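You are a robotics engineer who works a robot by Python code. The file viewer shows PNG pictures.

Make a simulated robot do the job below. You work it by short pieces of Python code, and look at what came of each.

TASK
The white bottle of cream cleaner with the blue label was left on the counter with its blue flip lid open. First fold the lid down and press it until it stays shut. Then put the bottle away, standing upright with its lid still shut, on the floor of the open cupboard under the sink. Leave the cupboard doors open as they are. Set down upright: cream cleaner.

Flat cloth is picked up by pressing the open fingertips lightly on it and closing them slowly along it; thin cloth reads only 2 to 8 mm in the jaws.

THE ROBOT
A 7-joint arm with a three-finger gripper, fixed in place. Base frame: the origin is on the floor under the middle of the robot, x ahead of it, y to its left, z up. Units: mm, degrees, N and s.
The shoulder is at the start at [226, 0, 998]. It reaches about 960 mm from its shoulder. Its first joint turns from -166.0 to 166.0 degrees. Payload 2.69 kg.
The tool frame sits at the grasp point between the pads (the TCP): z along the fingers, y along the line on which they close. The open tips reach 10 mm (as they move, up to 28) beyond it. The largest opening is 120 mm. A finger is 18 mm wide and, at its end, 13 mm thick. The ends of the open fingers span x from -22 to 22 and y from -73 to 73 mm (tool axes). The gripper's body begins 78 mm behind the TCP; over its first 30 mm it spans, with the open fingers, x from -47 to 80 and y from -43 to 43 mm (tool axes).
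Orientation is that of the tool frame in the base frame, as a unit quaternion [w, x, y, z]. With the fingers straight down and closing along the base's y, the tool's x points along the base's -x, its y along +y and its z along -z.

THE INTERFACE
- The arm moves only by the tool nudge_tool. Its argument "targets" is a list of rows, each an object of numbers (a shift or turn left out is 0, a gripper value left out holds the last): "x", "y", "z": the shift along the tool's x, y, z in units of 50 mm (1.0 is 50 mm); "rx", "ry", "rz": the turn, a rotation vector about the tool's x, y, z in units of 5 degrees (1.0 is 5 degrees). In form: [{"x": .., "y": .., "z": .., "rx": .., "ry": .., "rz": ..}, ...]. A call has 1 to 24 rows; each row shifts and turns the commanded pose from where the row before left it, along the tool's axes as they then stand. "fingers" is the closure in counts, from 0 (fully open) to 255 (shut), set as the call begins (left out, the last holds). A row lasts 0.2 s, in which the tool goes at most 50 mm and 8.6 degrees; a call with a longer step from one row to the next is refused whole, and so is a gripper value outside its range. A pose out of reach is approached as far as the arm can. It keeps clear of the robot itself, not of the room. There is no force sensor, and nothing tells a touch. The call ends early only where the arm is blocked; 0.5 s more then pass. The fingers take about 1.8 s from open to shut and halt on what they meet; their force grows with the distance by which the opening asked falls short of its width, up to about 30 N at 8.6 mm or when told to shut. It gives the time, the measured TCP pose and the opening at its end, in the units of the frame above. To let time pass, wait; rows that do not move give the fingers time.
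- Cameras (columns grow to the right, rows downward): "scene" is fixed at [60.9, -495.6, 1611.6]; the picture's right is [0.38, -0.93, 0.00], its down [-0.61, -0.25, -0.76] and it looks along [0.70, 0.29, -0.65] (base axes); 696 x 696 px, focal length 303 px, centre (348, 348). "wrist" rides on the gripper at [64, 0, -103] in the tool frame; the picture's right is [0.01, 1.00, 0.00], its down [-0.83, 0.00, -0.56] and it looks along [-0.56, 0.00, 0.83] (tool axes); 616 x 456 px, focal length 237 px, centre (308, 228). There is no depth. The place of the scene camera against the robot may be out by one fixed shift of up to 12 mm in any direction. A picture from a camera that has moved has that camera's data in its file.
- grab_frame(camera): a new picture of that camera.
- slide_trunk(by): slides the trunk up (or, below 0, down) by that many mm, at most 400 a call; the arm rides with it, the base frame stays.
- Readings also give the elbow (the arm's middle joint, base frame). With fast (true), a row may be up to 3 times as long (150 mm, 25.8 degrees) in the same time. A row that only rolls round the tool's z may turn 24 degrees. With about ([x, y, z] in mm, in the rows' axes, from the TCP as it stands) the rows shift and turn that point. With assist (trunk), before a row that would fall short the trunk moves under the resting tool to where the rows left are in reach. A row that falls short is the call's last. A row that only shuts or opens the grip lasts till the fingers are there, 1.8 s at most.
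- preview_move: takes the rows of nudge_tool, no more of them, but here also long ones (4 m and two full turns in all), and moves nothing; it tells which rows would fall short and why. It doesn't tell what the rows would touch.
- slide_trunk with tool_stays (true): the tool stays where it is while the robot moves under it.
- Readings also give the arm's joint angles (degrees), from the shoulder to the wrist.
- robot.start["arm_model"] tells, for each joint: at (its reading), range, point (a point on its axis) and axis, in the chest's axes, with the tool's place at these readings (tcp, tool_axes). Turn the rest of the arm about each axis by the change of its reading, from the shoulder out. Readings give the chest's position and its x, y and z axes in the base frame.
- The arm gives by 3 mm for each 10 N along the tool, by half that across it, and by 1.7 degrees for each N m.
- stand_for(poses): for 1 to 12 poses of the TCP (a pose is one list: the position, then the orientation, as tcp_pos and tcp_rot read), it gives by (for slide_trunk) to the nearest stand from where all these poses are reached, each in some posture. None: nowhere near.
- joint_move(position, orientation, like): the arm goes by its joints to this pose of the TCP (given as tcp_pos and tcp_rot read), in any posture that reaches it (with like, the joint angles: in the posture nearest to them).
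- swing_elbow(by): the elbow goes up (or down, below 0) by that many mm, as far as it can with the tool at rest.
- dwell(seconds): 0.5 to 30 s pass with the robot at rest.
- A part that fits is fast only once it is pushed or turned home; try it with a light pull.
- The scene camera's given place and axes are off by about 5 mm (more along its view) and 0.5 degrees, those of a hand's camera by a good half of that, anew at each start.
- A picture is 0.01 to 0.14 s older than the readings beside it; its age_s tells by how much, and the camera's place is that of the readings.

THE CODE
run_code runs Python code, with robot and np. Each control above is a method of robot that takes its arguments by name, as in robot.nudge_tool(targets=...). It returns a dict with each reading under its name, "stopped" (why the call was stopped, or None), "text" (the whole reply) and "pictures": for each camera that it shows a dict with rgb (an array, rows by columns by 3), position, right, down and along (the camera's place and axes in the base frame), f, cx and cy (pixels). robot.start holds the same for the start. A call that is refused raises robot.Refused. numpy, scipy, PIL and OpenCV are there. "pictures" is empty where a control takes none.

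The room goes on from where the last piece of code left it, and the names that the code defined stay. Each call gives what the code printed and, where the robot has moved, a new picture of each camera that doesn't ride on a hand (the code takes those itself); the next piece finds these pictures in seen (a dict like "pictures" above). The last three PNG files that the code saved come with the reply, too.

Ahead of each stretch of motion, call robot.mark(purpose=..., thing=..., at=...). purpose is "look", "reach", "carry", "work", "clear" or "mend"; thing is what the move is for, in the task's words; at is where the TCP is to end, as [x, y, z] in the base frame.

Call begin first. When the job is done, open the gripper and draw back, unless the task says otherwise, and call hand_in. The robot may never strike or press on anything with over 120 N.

Request:
begin()

```text
The code runs in /workdir/runs/start0.
time: 0.0
tcp_pos: [510.9, 33.9, 1101.7]
tcp_rot: [0.0, 0.0, 1.0, 0.0]
grip_width: 120.0
joint angles: [64.6, 117.5, -46.4, 115.3, -43.4, 110.8, -109.1]
elbow: [381.8, -265.8, 1185.0]
trunk travel left (down, up): [-575.0, 38.0]
chest position: [125.7, 0.0, 997.3]
chest axes: [[1.0, 0.0, 0.0], [0.0, 1.0, 0.0], [0.0, 0.0, 1.0]]
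at 0 s; pictures: scene
```

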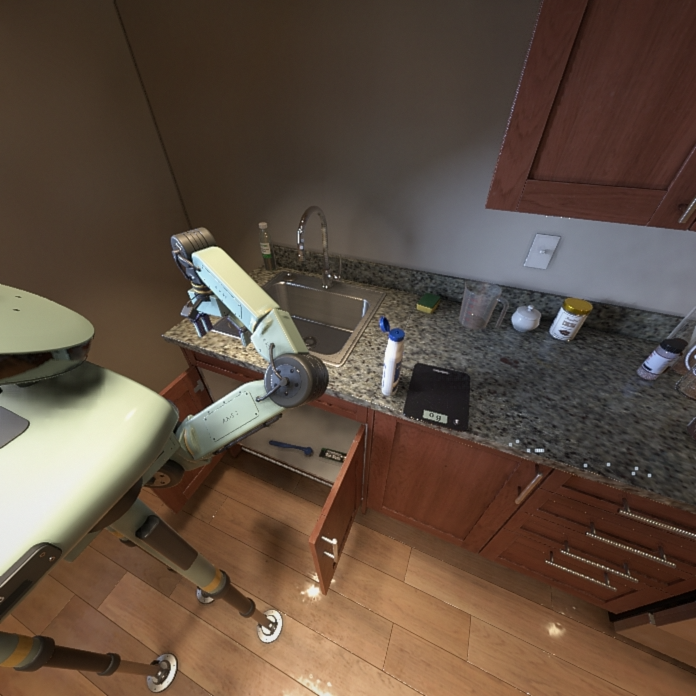

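```python
import json
from PIL import Image
for k,v in robot.start.items():
    if k!='pictures': print(k, v)
print(robot.start['pictures'].keys())
s=robot.start['pictures']['scene']
for k,v in s.items():
    if k!='rgb': print(k,v)
def save(rgb,name,box=None,scale=1,gamma=1.0):
    a=np.asarray(rgb)
    if gamma!=1.0: a=(255*(a/255.)**gamma).astype(np.uint8)
    im=Image.fromarray(a)
    if box: im=im.crop(box)
    im=im.resize((int(im.width*scale),int(im.height*scale)),Image.BICUBIC)
    im.save(name)
save(s['rgb'],'a.png',(340,290,460,420),8,0.8)
save(s['rgb'],'b.png',(130,330,430,630),3.5,0.7)
w=robot.grab_frame(camera='wrist')
print(w['text'])
wp=w['pictures']['wrist']
save(wp['rgb'],'c.png',None,2,0.8)
```

```text
stopped None
text time: 0.0
tcp_pos: [510.9, 33.9, 1101.7]
tcp_rot: [0.0, 0.0, 1.0, 0.0]
grip_width: 120.0
joint angles: [64.6, 117.5, -46.4, 115.3, -43.4, 110.8, -109.1]
elbow: [381.8, -265.8, 1185.0]
trunk travel left (down, up): [-575.0, 38.0]
chest position: [125.7, 0.0, 997.3]
chest axes: [[1.0, 0.0, 0.0], [0.0, 1.0, 0.0], [0.0, 0.0, 1.0]]
time 0.0
tcp_pos [510.9, 33.9, 1101.7]
tcp_rot [0.0, 0.0, 1.0, 0.0]
grip_width 120.0
joint angles [64.6, 117.5, -46.4, 115.3, -43.4, 110.8, -109.1]
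elbow [381.8, -265.8, 1185.0]
trunk travel left (down, up) [-575.0, 38.0]
chest position [125.7, 0.0, 997.3]
chest axes [[1.0, 0.0, 0.0], [0.0, 1.0, 0.0], [0.0, 0.0, 1.0]]
arm_model {'at': [64.59, 117.47, -46.39, 115.33, -43.41, 110.85, -109.05], 'range': [[-164.0, 164.0], [-66.0, 124.0], [-147.0, 147.0], [2.0, 147.0], [-164.0, 164.0], [-115.0, 115.0], [-172.0, 172.0]], 'point': [[100.0, 0.0, 100.0], [100.0, 0.0, 0.0], [141.1, -86.6, 49.8], [255.3, -267.4, 187.6], [310.4, -182.2, 252.6], [385.0, 34.1, 339.7], [385.0, 34.1, 269.7]], 'axis': [[0.0, 0.0, -1.0], [-0.9033, -0.4291, 0.0], [0.3807, -0.8015, 0.4612], [-0.7664, 0.0057, 0.6424], [0.3048, 0.8834, 0.3559], [-0.9453, 0.3261, 0.0002], [-0.0002, 0.0, -1.0]], 'slides': [False, False, False, False, False, False, False], 'tcp': [384.9, 34.1, 104.3], 'tool_axes': [[-1.0, -0.0004, 0.0002], [-0.0004, 1.0, 0.0], [-0.0002, 0.0, -1.0]]}
dict_keys(['scene', 'wrist'])
position [  60.9 -495.6 1611.6]
right [ 0.3786 -0.9255  0.    ]
down [-0.6055 -0.2477 -0.7563]
along [ 0.7     0.2864 -0.6542]
f 302.9
cx 348.0
cy 348.0
age_s 0.067
taken
at 0 s; pictures: a.png, b.png, c.png
```

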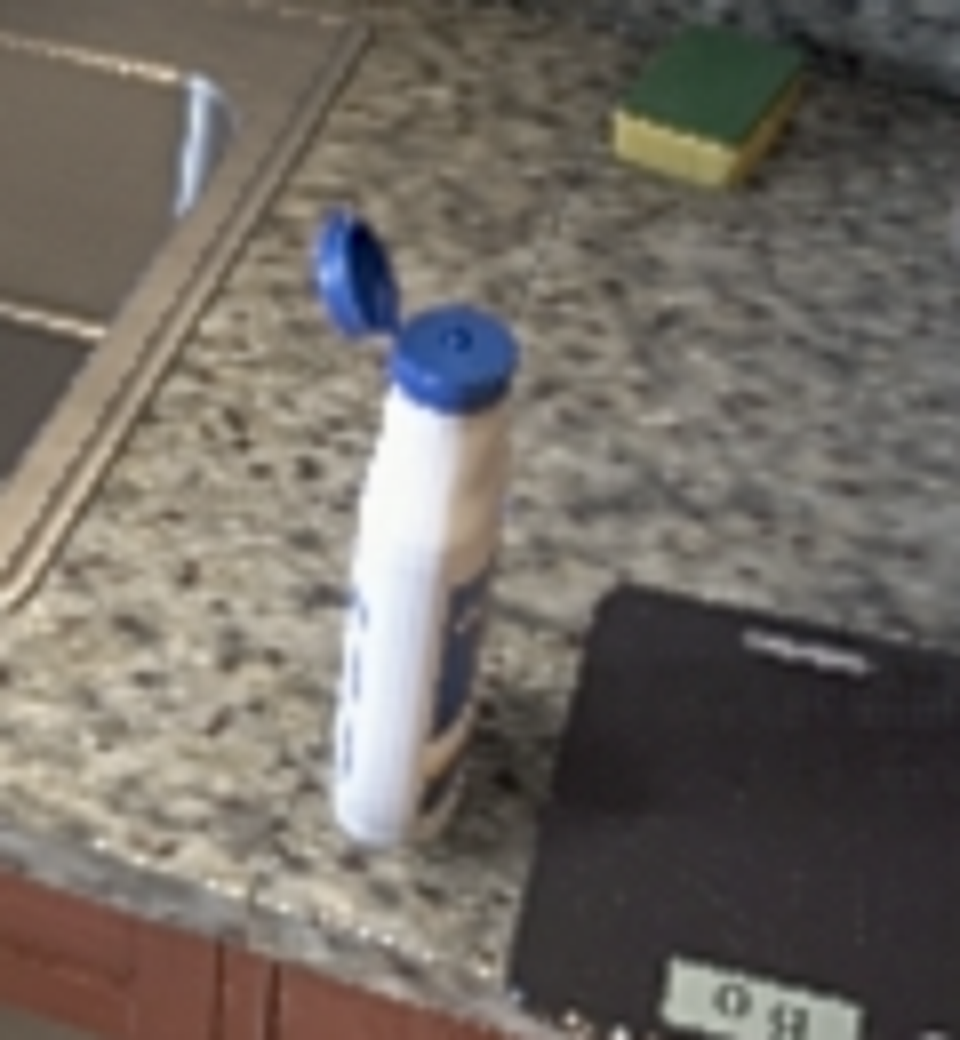

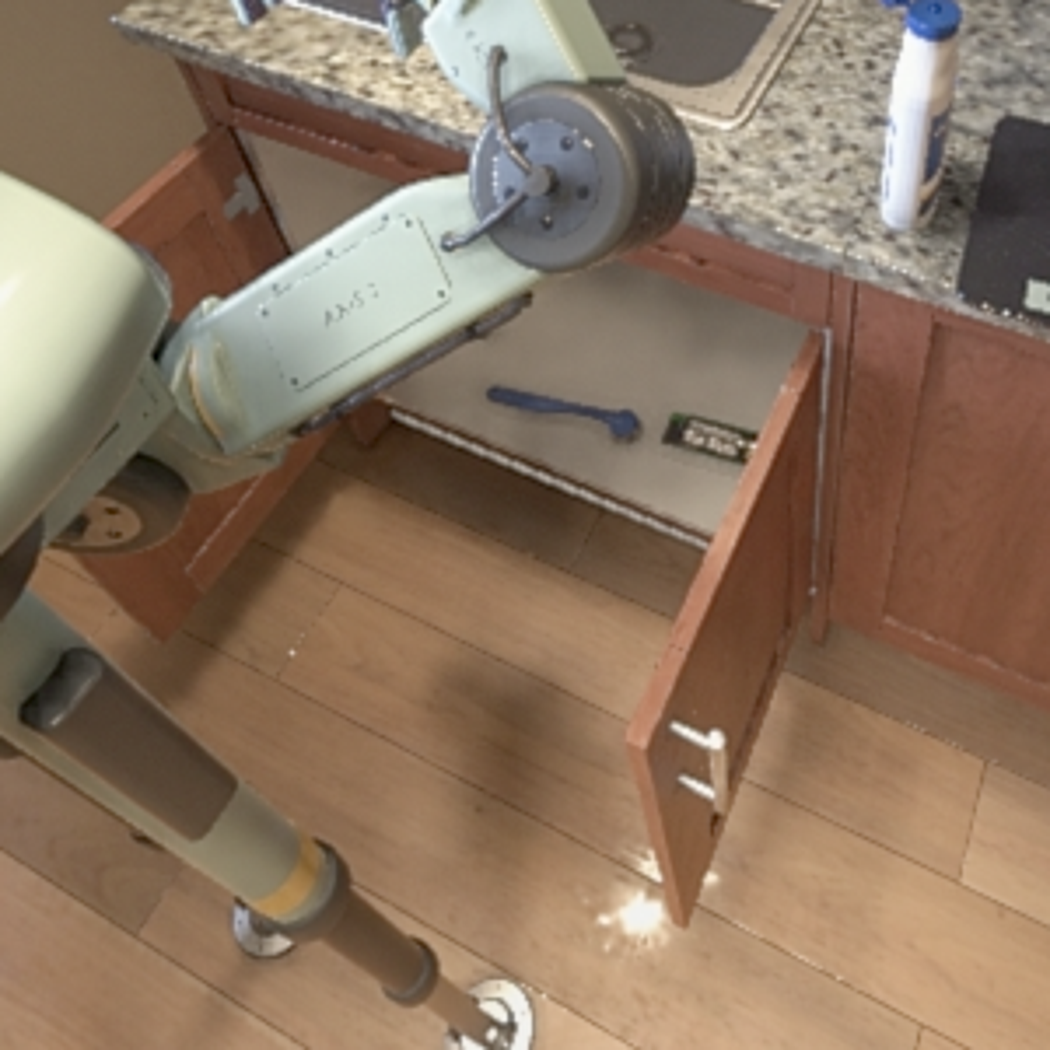

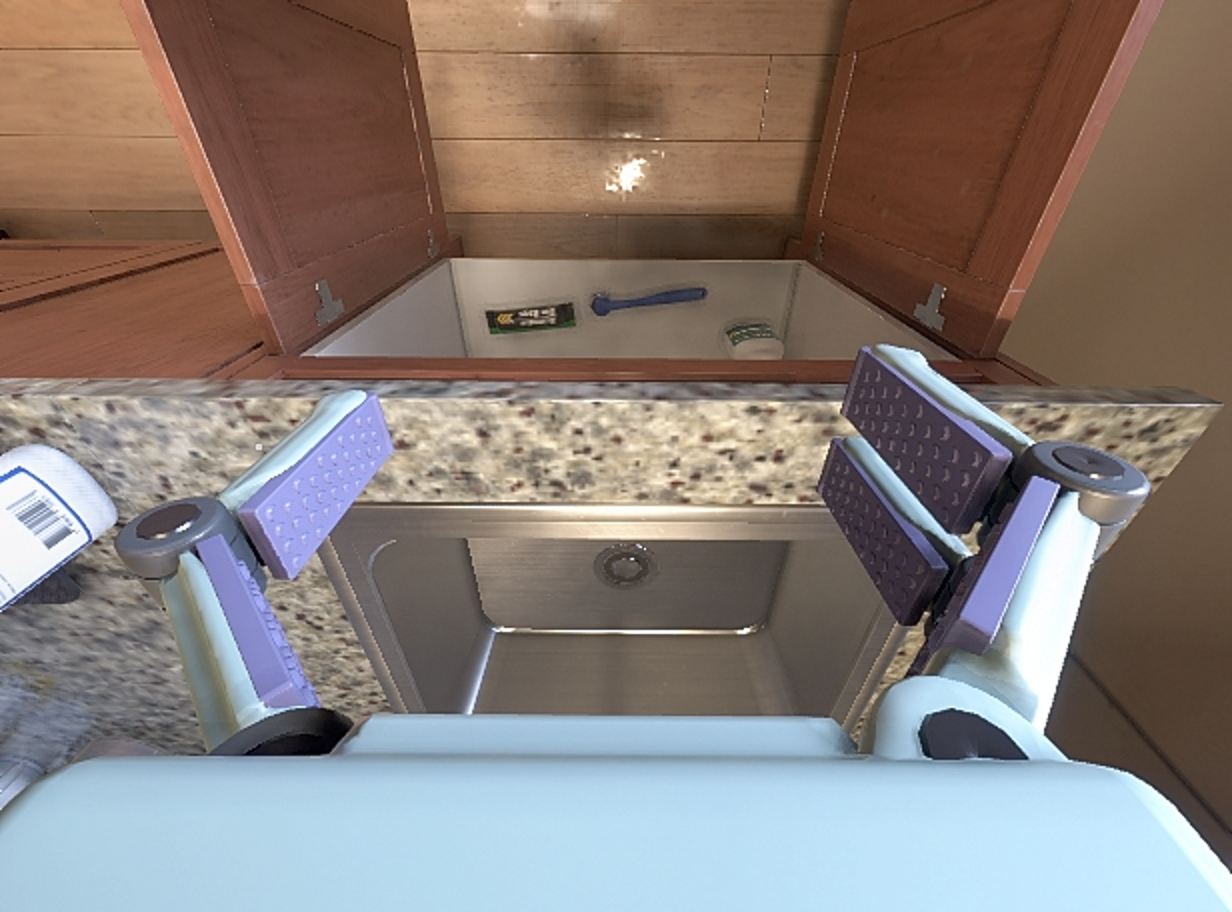

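```python
from scipy.spatial.transform import Rotation as Rot
np.set_printoptions(precision=1,suppress=True)
S0=s; W0=wp
for k,v in wp.items():
    if k!='rgb': print(k,v)
def ray(c,u,v):
    d=np.array(c['along'])+(u-c['cx'])/c['f']*np.array(c['right'])+(v-c['cy'])/c['f']*np.array(c['down'])
    return np.array(c['position'],float), d/np.linalg.norm(d)
def onplane(c,u,v,val,ax=2):
    p,d=ray(c,u,v); return p+d*(val-p[ax])/d[ax]
def proj(c,P):
    q=np.array(P,float)-np.array(c['position'])
    z=q@np.array(c['along'])
    return np.array([c['cx']+c['f']*(q@np.array(c['right']))/z, c['cy']+c['f']*(q@np.array(c['down']))/z])
def tri(obs):
    A=np.zeros((3,3));b=np.zeros(3)
    for c,u,v in obs:
        p,d=ray(c,u,v);M=np.eye(3)-np.outer(d,d);A+=M;b+=M@p
    P=np.linalg.solve(A,b)
    return P,[proj(c,P)-[u,v] for c,u,v in obs]
save(S0['rgb'],'a.png',(140,310,260,430),8,0.7)
save(S0['rgb'],'b.png',(230,400,380,520),8,0.7)
save(W0['rgb'],'c.png',(200,100,440,220),5,0.7)
```

```text
position [ 445.2   33.  1205.3]
right [-0.  1. -0.]
down [0.8 0.  0.6]
along [ 0.6  0.  -0.8]
f 236.6
cx 308.0
cy 228.0
age_s 0.041
at 0 s; pictures: a.png, b.png, c.png
```

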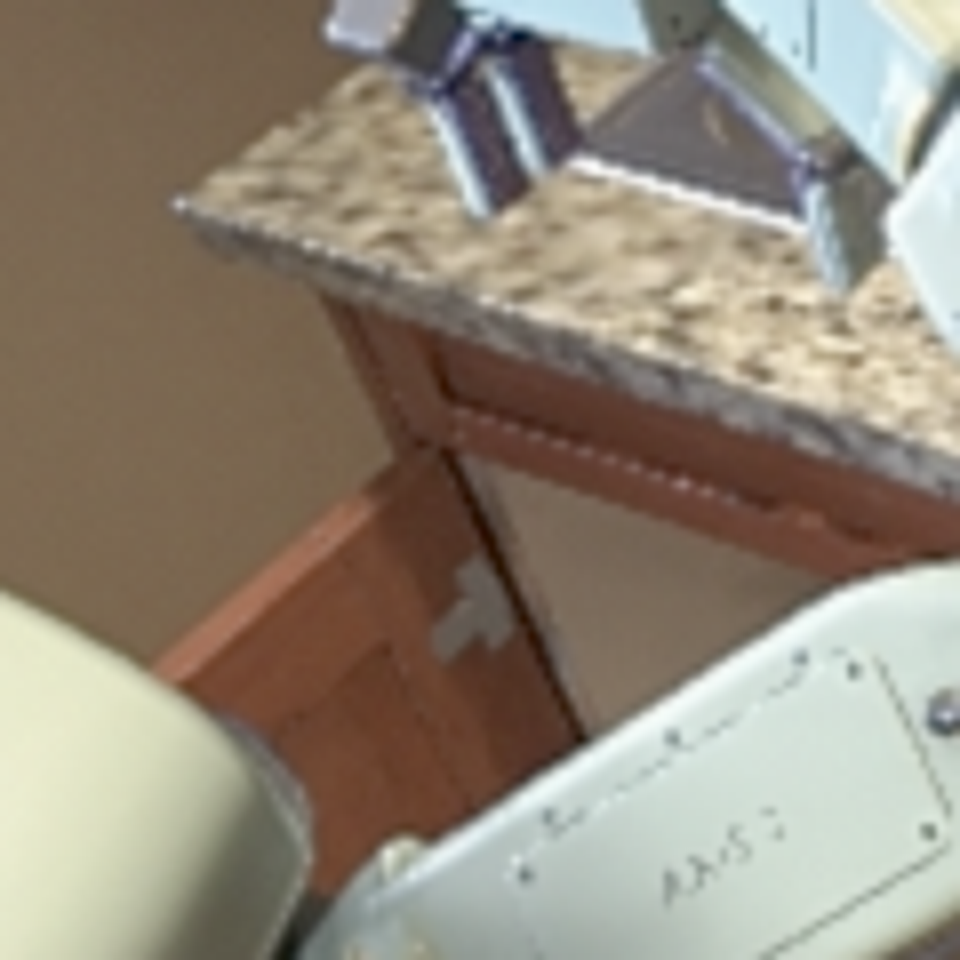

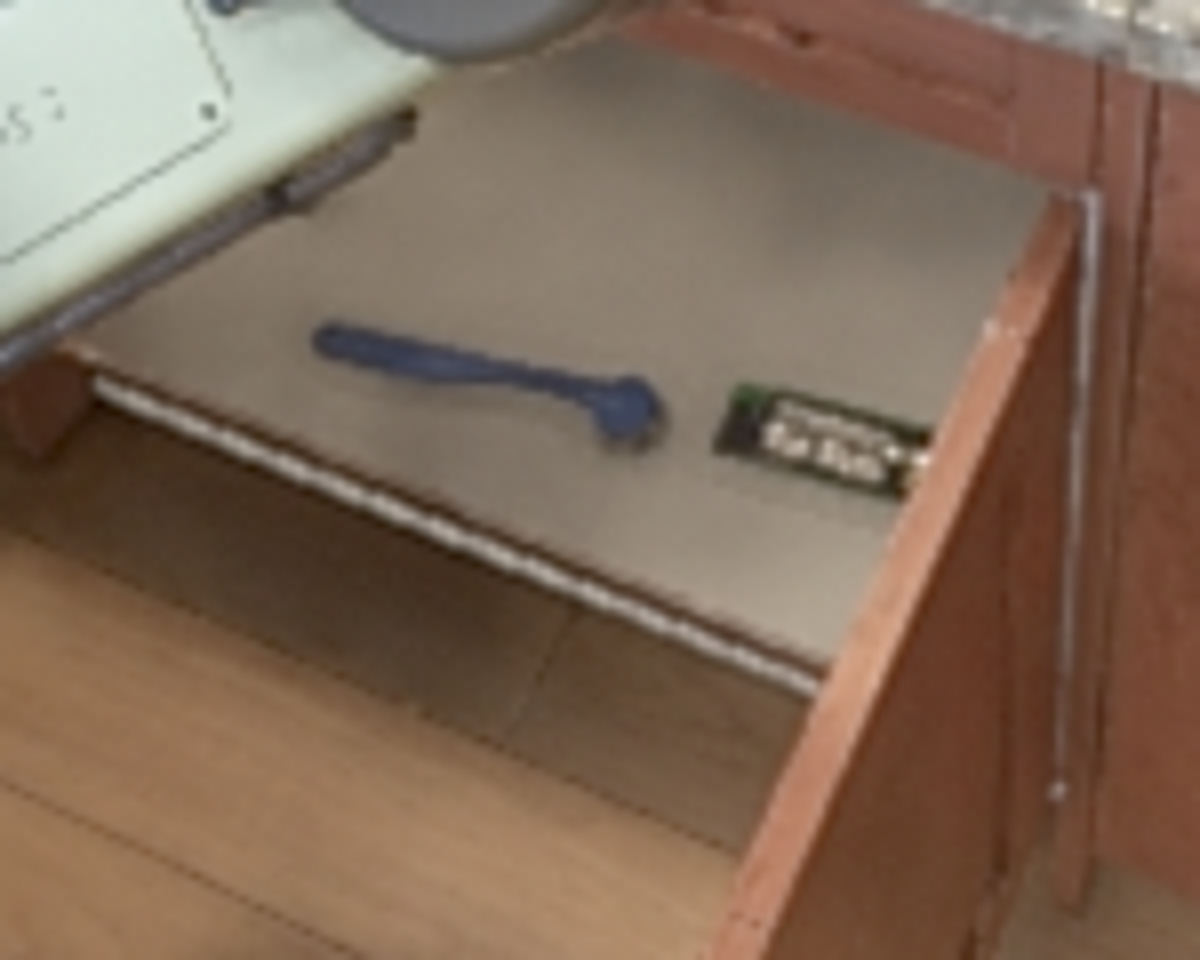

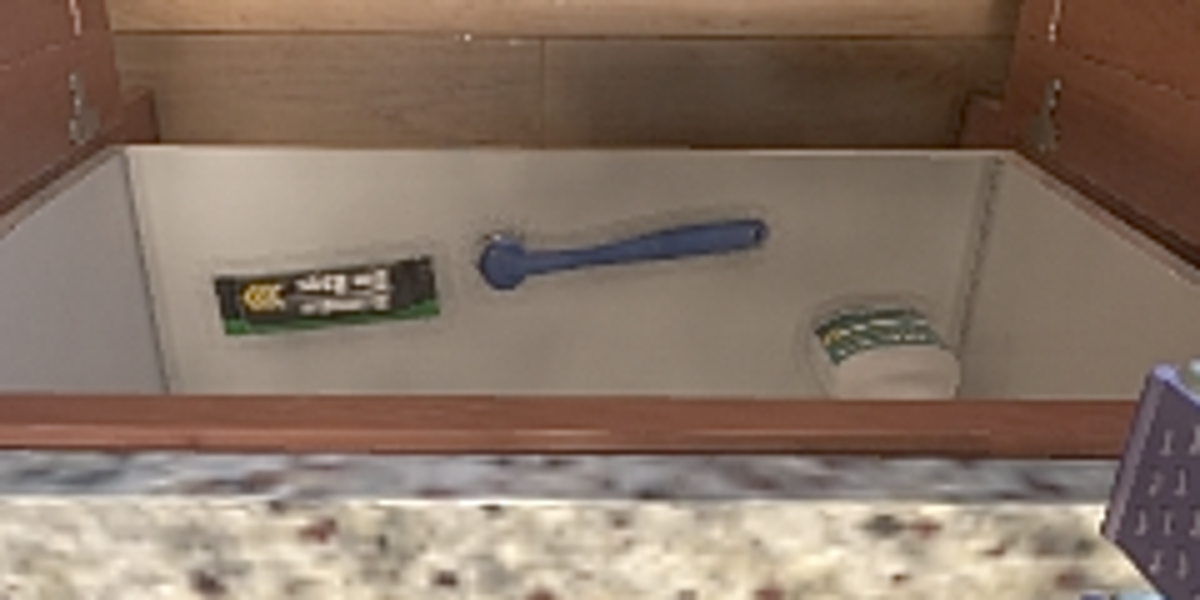

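```python
np.set_printoptions(precision=2,suppress=True)
print({k:np.array(v).tolist() for k,v in W0.items() if k!='rgb'})
print('counter corner',tri([(S0,140+178/8,310+205/8),(W0,1223/2,403/2)]))
print('brush end',tri([(S0,230+318/8,400+338/8),(W0,200+765/5,100+232/5)]))
print('brush head',tri([(S0,230+627/8,400+405/8),(W0,200+503/5,100+263/5)]))
print('bag corner',tri([(S0,230+738/8,400+385/8),(W0,200+440/5,100+315/5)]))
print('bag corner',tri([(S0,230+715/8,400+450/8),(W0,200+432/5,100+257/5)]))
print('floor joint',tri([(S0,230+505/8,400+738/8),(W0,200+543/5,100+38/5)]))
print('hinge top L',tri([(S0,140+478/8,310+610/8),(W0,932/2,310/2)]))
print('door L top corner hinge',tri([(S0,140+440/8,310+450/8),(W0,980/2,355/2)]))
print('door R top corner hinge',tri([(S0,230+1055/8,400+197/8),(W0,285/2,355/2)]))
print('post foot L',tri([(S0,230+45/8,400+460/8),(W0,200+965/5,100+95/5)]))
for z in (880,900,920):
    print(z,'counter edge scene',onplane(S0,140+178/8,310+205/8,z),onplane(S0,340+0/8,290+820/8,z),onplane(S0,340+530/8,290+1010/8,z))
    print('   wrist', onplane(W0,308,200.2,z), onplane(W0,611,201.5,z))
    print('   bottle foot front', onplane(S0,340+372/8,290+848/8,z))
```

```text
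{'position': [445.2, 33.0, 1205.3], 'right': [-0.0043, 1.0, -0.0001], 'down': [0.8309, 0.0036, 0.5563], 'along': [0.5563, 0.0024, -0.831], 'f': 236.6, 'cx': 308.0, 'cy': 228.0, 'age_s': 0.041}
counter corner (array([579.78, 412.35, 949.03]), [array([1.19, 1.49]), array([6.9 , 2.43])])
brush end (array([713.94, 218.9 , 198.67]), [array([-0.82,  0.51]), array([-0.67,  1.01])])
brush head (array([735.68,   0.98, 220.12]), [array([-0.92,  0.82]), array([-0.61,  1.34])])
bag corner (array([783.77, -53.54, 204.64]), [array([-0.67,  0.69]), array([-0.39,  1.04])])
bag corner (array([736.02, -59.09, 204.58]), [array([-0.98,  0.94]), array([-0.61,  1.46])])
floor joint (array([591.65,  32.86,  26.41]), [array([-1.08,  0.73]), array([-0.74,  1.3 ])])
hinge top L (array([598.27, 374.94, 691.19]), [array([-0.34,  0.02]), array([-0.64,  0.35])])
door L top corner hinge (array([603.03, 354.6 , 807.65]), [array([-0.33, -0.01]), array([-0.77,  0.3 ])])
door R top corner hinge (array([ 635.27, -308.89,  743.48]), [array([-0.66,  1.07]), array([-0.4 ,  1.98])])
post foot L (array([628.66, 410.34,  59.56]), [array([-0.56,  0.2 ]), array([-0.53,  0.56])])
880 counter edge scene [639.05 518.6  880.  ] [ 635.47 -233.24  880.  ] [ 625.5  -448.93  880.  ]
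   wrist [611.66  33.72 880.  ] [611.86 500.01 880.  ]
   bottle foot front [ 677.3  -373.19  880.  ]
900 counter edge scene [623.24 490.88 900.  ] [ 619.76 -240.41  900.  ] [ 610.06 -450.2   900.  ]
   wrist [601.42  33.67 900.  ] [601.61 471.3  900.  ]
   bottle foot front [ 660.45 -376.54  900.  ]
920 counter edge scene [607.44 463.15 920.  ] [ 604.06 -247.58  920.  ] [ 594.63 -451.48  920.  ]
   wrist [591.19  33.63 920.  ] [591.37 442.58 920.  ]
   bottle foot front [ 643.6  -379.88  920.  ]
at 0 s; pictures: none, as the robot has not moved
```

```python
import cv2
AM=robot.start['arm_model']
Q0=np.array(AM['at']);PT=np.array(AM['point']);AX=np.array(AM['axis']);AX=AX/np.linalg.norm(AX,axis=1)[:,None]
RNG=np.array(AM['range'])
print(np.array(AM['tool_axes']))
TA=Rot.from_matrix(np.array(AM['tool_axes']).T).as_matrix()
def fk(q,chest):
    R=np.eye(3);t=np.zeros(3);pts=[];axs=[];Rs=[]
    for i in range(7):
        pts.append(R@PT[i]+t+chest);axs.append(R@AX[i])
        Ri=Rot.from_rotvec(AX[i]*np.radians(q[i]-Q0[i])).as_matrix()
        t=R@(PT[i]-Ri@PT[i])+t;R=R@Ri;Rs.append((R.copy(),t+chest))
    return R@np.array(AM['tcp'])+t+chest,R@TA,np.array(pts),np.array(axs)
CH0=np.array(robot.start['chest position'])
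p,R,pts,axs=fk(Q0,CH0);print(p,R,pts)
print(fk(np.zeros(7),CH0))
def q2R(q): return Rot.from_quat([q[1],q[2],q[3],q[0]]).as_matrix()
def R2q(R):
    x,y,z,w=Rot.from_matrix(R).as_quat();return [w,x,y,z]
def toolR(yaw,pitch,roll=0):
    # fingers point at heading yaw, pitch degrees below level; roll 0 = camera on top
    B=np.array([[0,0,1],[0,-1,0],[1,0,0]],float).T
    return Rot.from_euler('ZY',[yaw,pitch],degrees=True).as_matrix()@B@Rot.from_euler('z',roll,degrees=True).as_matrix()
def rows_between(p0,R0,poses):
    rows=[]
    for p1,R1 in poses:
        d=R0.T@(np.array(p1)-p0)/50;r=np.degrees(Rot.from_matrix(R0.T@R1).as_rotvec())/5
        rows.append(dict(x=float(d[0]),y=float(d[1]),z=float(d[2]),rx=float(r[0]),ry=float(r[1]),rz=float(r[2])))
        p0,R0=np.array(p1,float),R1
    return rows
P_=np.array(robot.start['tcp_pos']);R_=q2R(robot.start['tcp_rot'])
r=robot.preview_move(targets=rows_between(P_,R_,[([560,-200,1200],toolR(-20,60,90)),([600,-330,1220],toolR(0,30,0))]))
print(r)
im=cv2.resize(S0['rgb'],None,fx=2,fy=2,interpolation=cv2.INTER_CUBIC)
for P in list(pts)+[p,CH0]:
    u=proj(S0,P)*2;cv2.circle(im,(int(u[0]),int(u[1])),4,(255,0,0),-1)
save(im,'a.png',(0,400,800,1392),1.2,0.7)
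for z in (1100,1120,1140,1160,1180):
    print(z,onplane(S0,340+455/8,290+345/8,z))
```

```text
[[-1. -0.  0.]
 [-0.  1.  0.]
 [-0.  0. -1.]]
[ 510.6   34.1 1101.6] [[-1. -0. -0.]
 [-0.  1. -0.]
 [ 0.  0. -1.]] [[ 225.7    0.  1097.3]
 [ 225.7    0.   997.3]
 [ 266.8  -86.6 1047.1]
 [ 381.  -267.4 1184.9]
 [ 436.1 -182.2 1249.9]
 [ 510.7   34.1 1337. ]
 [ 510.7   34.1 1267. ]]
(array([225.54,  -0.14,  41.92]), array([[-1., -0., -0.],
       [-0.,  1., -0.],
       [ 0., -0., -1.]]), array([[ 225.7 ,    0.  , 1097.3 ],
       [ 225.7 ,    0.  ,  997.3 ],
       [ 225.67,   -0.03,  889.28],
       [ 260.96,   -0.03,  637.34],
       [ 225.6 ,   -0.05,  522.15],
       [ 225.62,   -0.12,  277.32],
       [ 225.61,   -0.12,  207.32]]), array([[ 0.,  0., -1.],
       [-0., -1.,  0.],
       [-0., -0., -1.],
       [-0., -1.,  0.],
       [-0., -0., -1.],
       [-0., -1.,  0.],
       [-0., -0., -1.]]))
{'stopped': None, 'text': "would fall short: row 1, 2 (row 1: the arm would meet the robot's body; short by 200.0 mm and 58.0 degrees; another posture of the arm reaches the last pose; with assist the robot looks for a place from which the rows are in reach)", 'would fall short': "row 1, 2 (row 1: the arm would meet the robot's body; short by 200.0 mm and 58.0 degrees; another posture of the arm reaches the last pose; with assist the robot looks for a place from which the rows are in reach)", 'pictures': {}}
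1100 [ 716.57 -371.88 1100.  ]
1120 [ 690.94 -376.71 1120.  ]
1140 [ 665.3  -381.55 1140.  ]
1160 [ 639.67 -386.39 1160.  ]
1180 [ 614.04 -391.22 1180.  ]
at 0 s; pictures: scene, a.png
```

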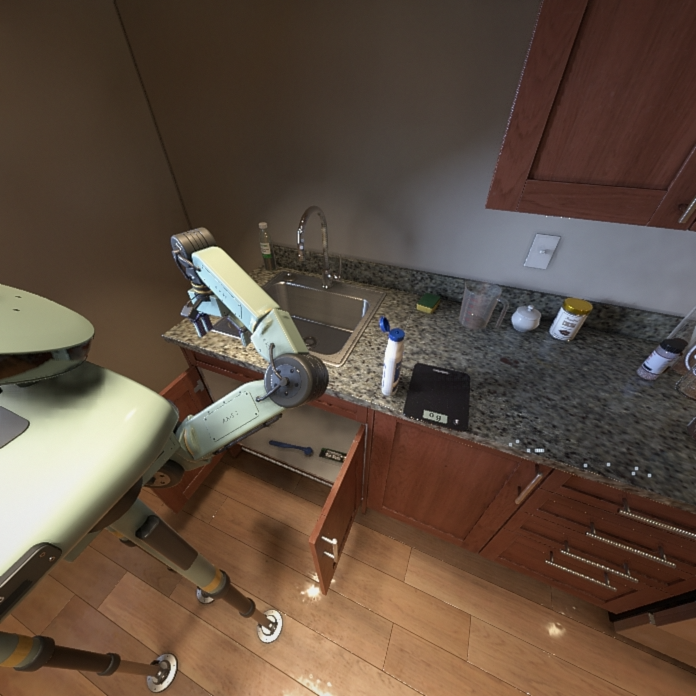

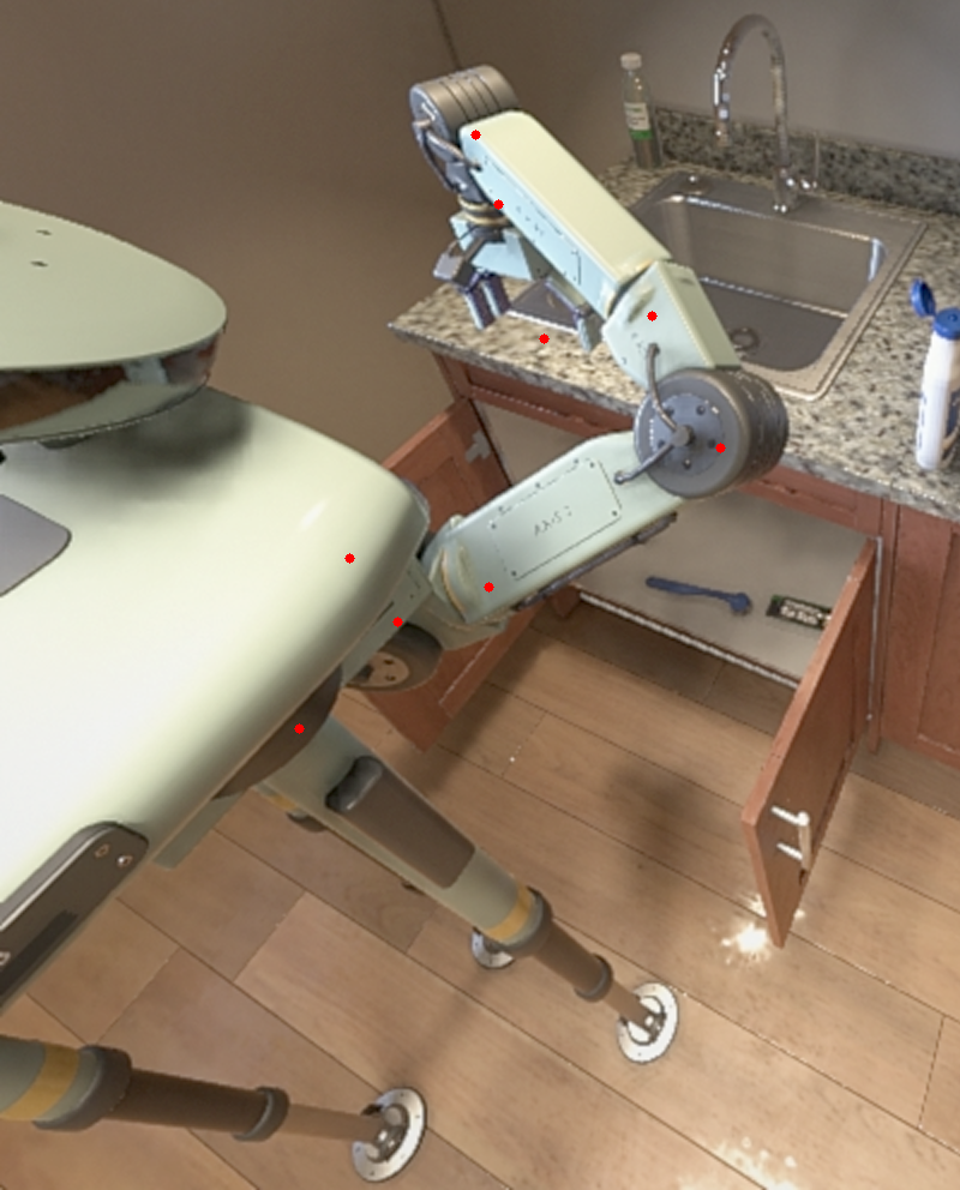

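```python
print('feet',onplane(S0,270,626,0),onplane(S0,161,673,0),onplane(S0,206,594,0))
for z in (740,770,790,810):
    print(z,'R door top: hinge',onplane(S0,230+1070/8,400+197/8,z),'free',onplane(S0,130+637/3.5,330+742/3.5,z), 'W',onplane(W0,285/2,355/2,z),onplane(W0,144/2,0,z), 'L W',onplane(W0,980/2,355/2,z),onplane(W0,1143/2,0,z))
for z in (100,130,160,190):
    print(z,'R door bottom free',onplane(S0,130+680/3.5,330+925/3.5,z),'L',onplane(S0,130+163/3.5,330+640/3.5,z),'floor front W',onplane(W0,200+125/5,100+148/5,z),onplane(W0,200+1005/5,100+152/5,z), 'S',onplane(S0,230+450/8,400+505/8,z))
save(W0['rgb'],'a.png',(0,200,120,320),8,1.0)
save(S0['rgb'],'b.png',(370,308,415,353),22,0.8)
save(S0['rgb'],'c.png',(160,215,280,355),7,0.7)
```

```text
feet [ 116.82 -140.14    0.  ] [-140.77  155.34    0.  ] [ 99.98 163.95   0.  ]
740 R door top: hinge [ 644.88 -314.57  740.  ] free [ 265.44 -313.6   740.  ] W [ 632.35 -308.92  740.  ] [ 363.47 -306.89  740.  ] L W [629.22 410.63 740.  ] [360.39 411.66 740.  ]
770 R door top: hinge [ 624.78 -320.8   770.  ] free [ 258.4  -319.86  770.  ] W [ 620.28 -286.88  770.  ] [ 368.74 -284.97  770.  ] L W [617.36 386.29 770.  ] [365.86 387.25 770.  ]
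790 R door top: hinge [ 611.38 -324.95  790.  ] free [ 253.71 -324.04  790.  ] W [ 612.24 -272.18  790.  ] [ 372.25 -270.36  790.  ] L W [609.45 370.05 790.  ] [369.51 370.97 790.  ]
810 R door top: hinge [ 597.98 -329.11  810.  ] free [ 249.01 -328.22  810.  ] W [ 604.19 -257.49  810.  ] [ 375.77 -255.75  810.  ] L W [601.54 353.82 810.  ] [373.15 354.7  810.  ]
100 R door bottom free [ 272.94 -308.06  100.  ] L [282.4  462.25 100.  ] floor front W [ 666.03 -331.05  100.  ] [666.   443.62 100.  ] S [691.26 115.89 100.  ]
130 R door bottom free [ 268.73 -311.79  130.  ] L [278.   443.24 130.  ] floor front W [ 660.04 -321.17  130.  ] [660.01 432.47 130.  ] S [678.75 103.76 130.  ]
160 R door bottom free [ 264.53 -315.51  160.  ] L [273.61 424.23 160.  ] floor front W [ 654.04 -311.29  160.  ] [654.01 421.33 160.  ] S [666.24  91.62 160.  ]
190 R door bottom free [ 260.32 -319.23  190.  ] L [269.21 405.22 190.  ] floor front W [ 648.05 -301.41  190.  ] [648.02 410.18 190.  ] S [653.73  79.49 190.  ]
at 0 s; pictures: a.png, b.png, c.png
```

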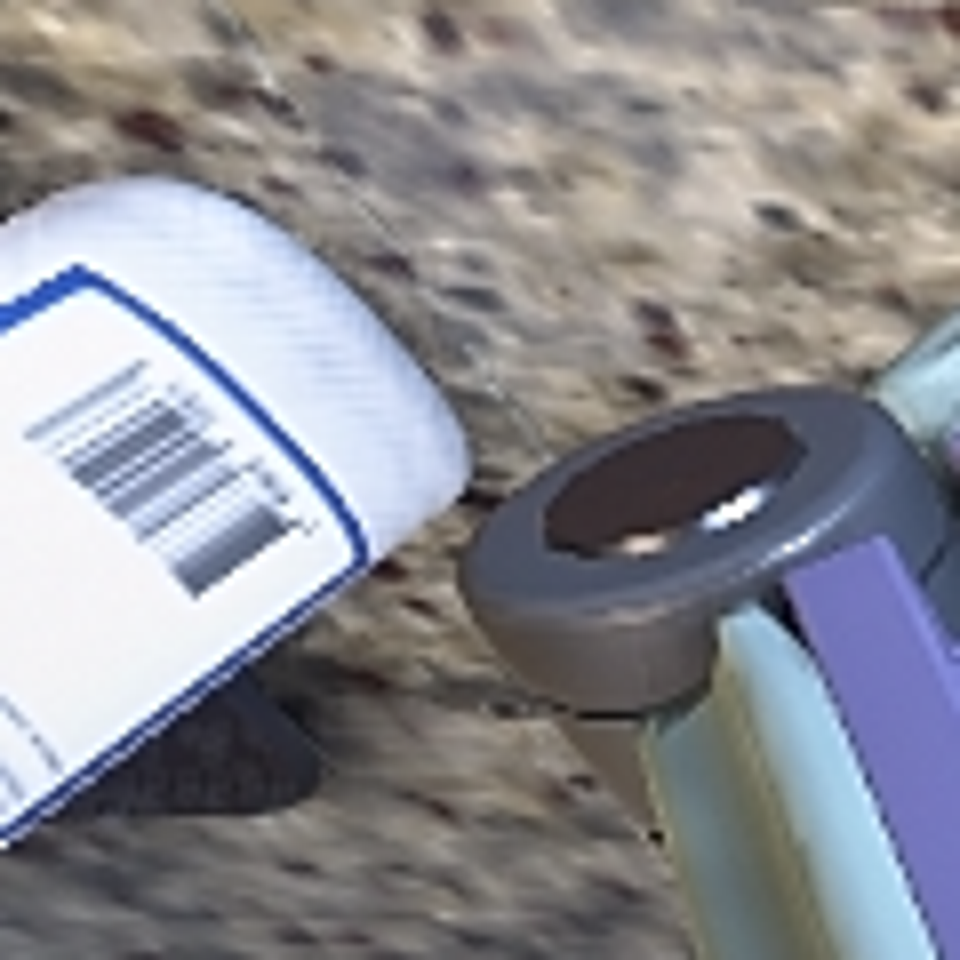

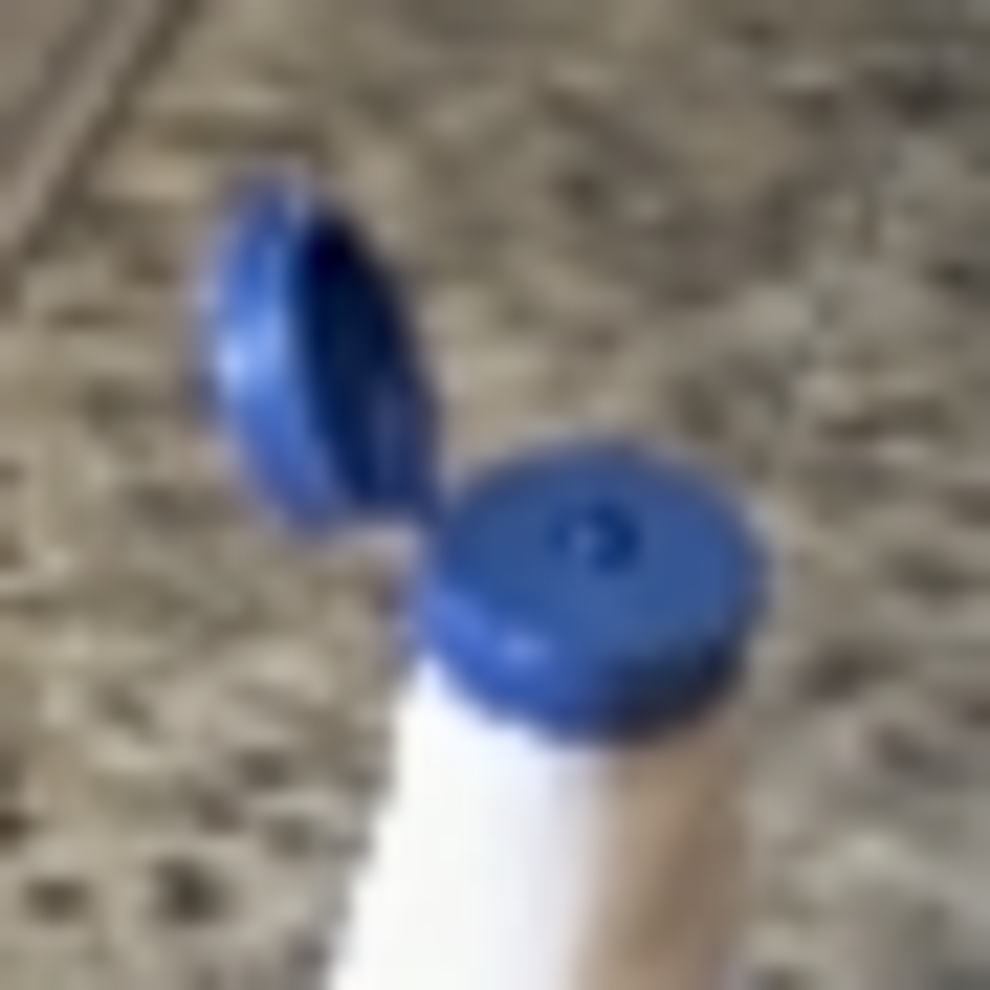

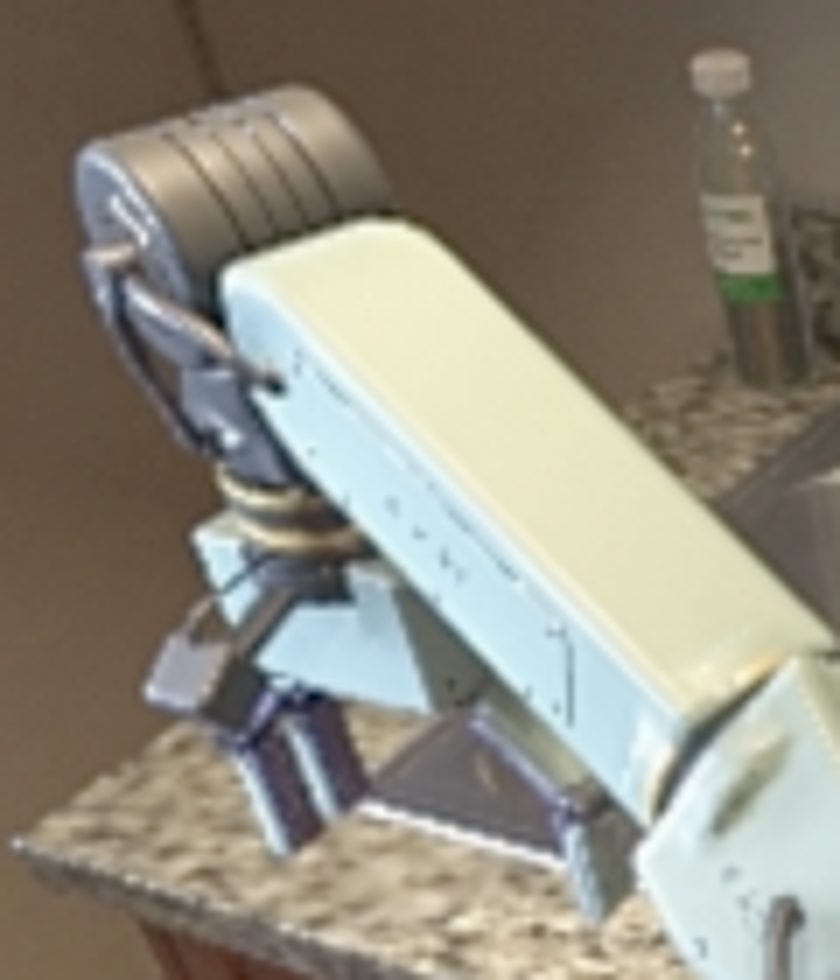

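```python
from scipy.optimize import least_squares
for z in (915,930,945):
    a=onplane(W0,78/8,200+268/8,z);b=onplane(W0,365/8,200+555/8,z);print(a,b,np.degrees(np.arctan2(b[1]-a[1],b[0]-a[0])),np.linalg.norm(b-a))
print('scale corner',tri([(S0,340+612/8,290+588/8),(W0,318/8,200+805/8)]))
def swivel(q,chest):
    p,R,pts,axs=fk(q,chest);S=pts[1];E=pts[3];W=pts[5]
    n=(W-S)/np.linalg.norm(W-S);dn=np.array([0,0,-1.]);a=dn-n*(dn@n);a/=np.linalg.norm(a);b=np.cross(n,a)
    e=E-S;return np.degrees(np.arctan2(e@b,e@a))
def ik(p,R,chest,q0,sw=None,elb=None,w=0.0):
    def f(q):
        pp,RR,pts,_=fk(q,chest)
        r=[*(pp-p),*(np.degrees(Rot.from_matrix(R.T@RR).as_rotvec())*5)]
        if sw is not None: r.append(((swivel(q,chest)-sw+180)%360-180)*2)
        r+=list((q-q0)*1e-3)
        return np.array(r)
    s=least_squares(f,np.clip(q0,RNG[:,0]+.01,RNG[:,1]-.01),bounds=(RNG[:,0],RNG[:,1]))
    return s.x,np.linalg.norm(s.fun[:6])
print('swivel0',swivel(Q0,CH0))
for yaw,pitch in [(10,15),(10,30),(10,45),(10,60)]:
  for nm,P in (('lid',[660,-380,1160]),('grasp',[680,-380,1060])):
    for sw in (-110,-90,-60,-30,0,30,60,90,110):
        if np.sign(sw)!=np.sign(swivel(Q0,CH0)) and sw!=0: continue
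        q,e=ik(np.array(P),toolR(yaw,pitch),CH0,np.array([60,90,-60,100,-40,80,60.]),sw)
        print(yaw,pitch,nm,sw,q.round(0),round(e,1),fk(q,CH0)[2][3].round(0))
```

```text
[ 651.42 -413.51  915.  ] [ 724.72 -404.63  915.  ] 6.912131349783251 73.84048818594381
[ 640.76 -390.44  930.  ] [ 710.28 -382.01  930.  ] 6.912131349783208 70.0250995438868
[ 630.11 -367.37  945.  ] [ 695.84 -359.4   945.  ] 6.912131349783162 66.20971090182978
scale corner (array([ 786.53, -433.64,  937.07]), [array([-0.41,  1.86]), array([-0.77,  3.65])])
swivel0 -95.5437276476917
10 15 lid -110 [120. 121. -81.  99.  -2.  32. -60.] 0.0 [ 103. -283. 1187.]
10 15 lid -90 [116. 106. -70.  99. -36.  37. -34.] 0.0 [ 106. -322. 1109.]
10 15 lid -60 [105.  86. -52.  99. -69.  56. -15.] 0.0 [ 160. -356.  996.]
10 15 lid -30 [ 87.  71. -28.  99. -90.  78. -11.] 0.0 [ 260. -350.  912.]
10 15 lid 0 [  63.   66.    0.   99. -110.  100.  -14.] 0.0 [ 379. -306.  882.]
10 15 grasp -110 [116. 115. -90. 105.   1.  24. -71.] 0.0 [ 112. -309. 1147.]
10 15 grasp -90 [115.  99. -78. 105. -42.  30. -38.] 0.0 [ 109. -337. 1059.]
10 15 grasp -60 [106.  77. -60. 105. -75.  50. -18.] 0.0 [ 156. -349.  931.]
10 15 grasp -30 [ 89.  59. -34. 105. -95.  74. -16.] 0.0 [ 253. -323.  838.]
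10 15 grasp 0 [  61.   52.    0.  105. -113.   97.  -22.] 0.0 [ 373. -268.  803.]
10 30 lid -110 [115. 124. -79.  92. -22.  47. -39.] 0.2 [ 131. -281. 1204.]
10 30 lid -90 [111. 111. -67.  92. -45.  54. -24.] 0.0 [ 139. -322. 1137.]
10 30 lid -60 [ 99.  93. -48.  92. -72.  73. -12.] 0.0 [ 195. -358. 1037.]
10 30 lid -30 [ 82.  80. -26.  92. -93.  94.  -9.] 0.0 [ 291. -354.  963.]
10 30 lid 0 [  61.   75.    0.   92. -116.  115.  -14.] 0.0 [ 400. -311.  936.]
10 30 grasp -110 [113. 118. -86. 100. -27.  36. -41.] 0.0 [ 135. -305. 1168.]
10 30 grasp -90 [110. 103. -74. 100. -54.  46. -23.] 0.0 [ 137. -339. 1087.]
10 30 grasp -60 [100.  82. -55. 100. -79.  67. -13.] 0.0 [ 189. -359.  969.]
10 30 grasp -30 [ 83.  67. -31. 100. -99.  90. -12.] 0.0 [ 284. -338.  883.]
10 30 grasp 0 [  59.   61.    0.  100. -120.  111.  -20.] 0.0 [ 398. -282.  851.]
10 45 lid -110 [107. 124. -76.  82. -37.  65. -27.] 2.5 [ 175. -291. 1206.]
10 45 lid -90 [103. 115. -66.  82. -51.  72. -19.] 0.0 [ 186. -320. 1162.]
10 45 lid -60 [ 92.  99. -47.  82. -76.  90. -11.] 0.0 [ 242. -353. 1075.]
10 45 lid -30 [ 76.  87. -25.  82. -98. 109.  -9.] 0.0 [ 329. -346. 1012.]
10 45 lid 0 [  67.   82.  -13.   83. -109.  115.  -12.] 19.0 [ 371. -331.  983.]
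10 45 grasp -110 [106. 121. -85.  92. -39.  53. -28.] 0.0 [ 172. -305. 1185.]
10 45 grasp -90 [103. 107. -72.  92. -59.  63. -17.] 0.0 [ 180. -340. 1112.]
10 45 grasp -60 [ 93.  88. -52.  92. -82.  84. -10.] 0.0 [ 234. -362. 1005.]
10 45 grasp -30 [  77.   74.  -28.   92. -104.  105.  -11.] 0.0 [ 324. -341.  927.]
10 45 grasp 0 [  64.   68.  -11.   92. -118.  115.  -17.] 14.0 [ 385. -308.  895.]
10 60 lid -110 [ 95. 124. -75.  71. -48.  84. -22.] 5.3 [ 232. -295. 1206.]
10 60 lid -90 [ 92. 118. -68.  70. -57.  90. -18.] 0.0 [ 245. -311. 1181.]
10 60 lid -60 [ 82. 104. -47.  70. -81. 106. -12.] 0.0 [ 296. -337. 1108.]
10 60 lid -30 [ 75.  95. -32.  72. -97. 115. -11.] 13.4 [ 338. -338. 1062.]
10 60 lid 0 [  72.   91.  -25.   75. -103.  115.  -13.] 40.7 [ 352. -337. 1034.]
10 60 grasp -110 [ 97. 123. -85.  82. -47.  70. -22.] 0.0 [ 223. -303. 1195.]
10 60 grasp -90 [ 94. 110. -71.  82. -64.  81. -15.] 0.0 [ 234. -336. 1131.]
10 60 grasp -60 [ 85.  93. -51.  82. -87. 100. -10.] 0.0 [ 286. -354. 1037.]
10 60 grasp -30 [  73.   81.  -31.   83. -106.  115.  -12.] 6.2 [ 350. -339.  974.]
10 60 grasp 0 [  69.   77.  -24.   84. -112.  115.  -14.] 33.4 [ 365. -330.  946.]
at 0 s; pictures: none, as the robot has not moved
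```

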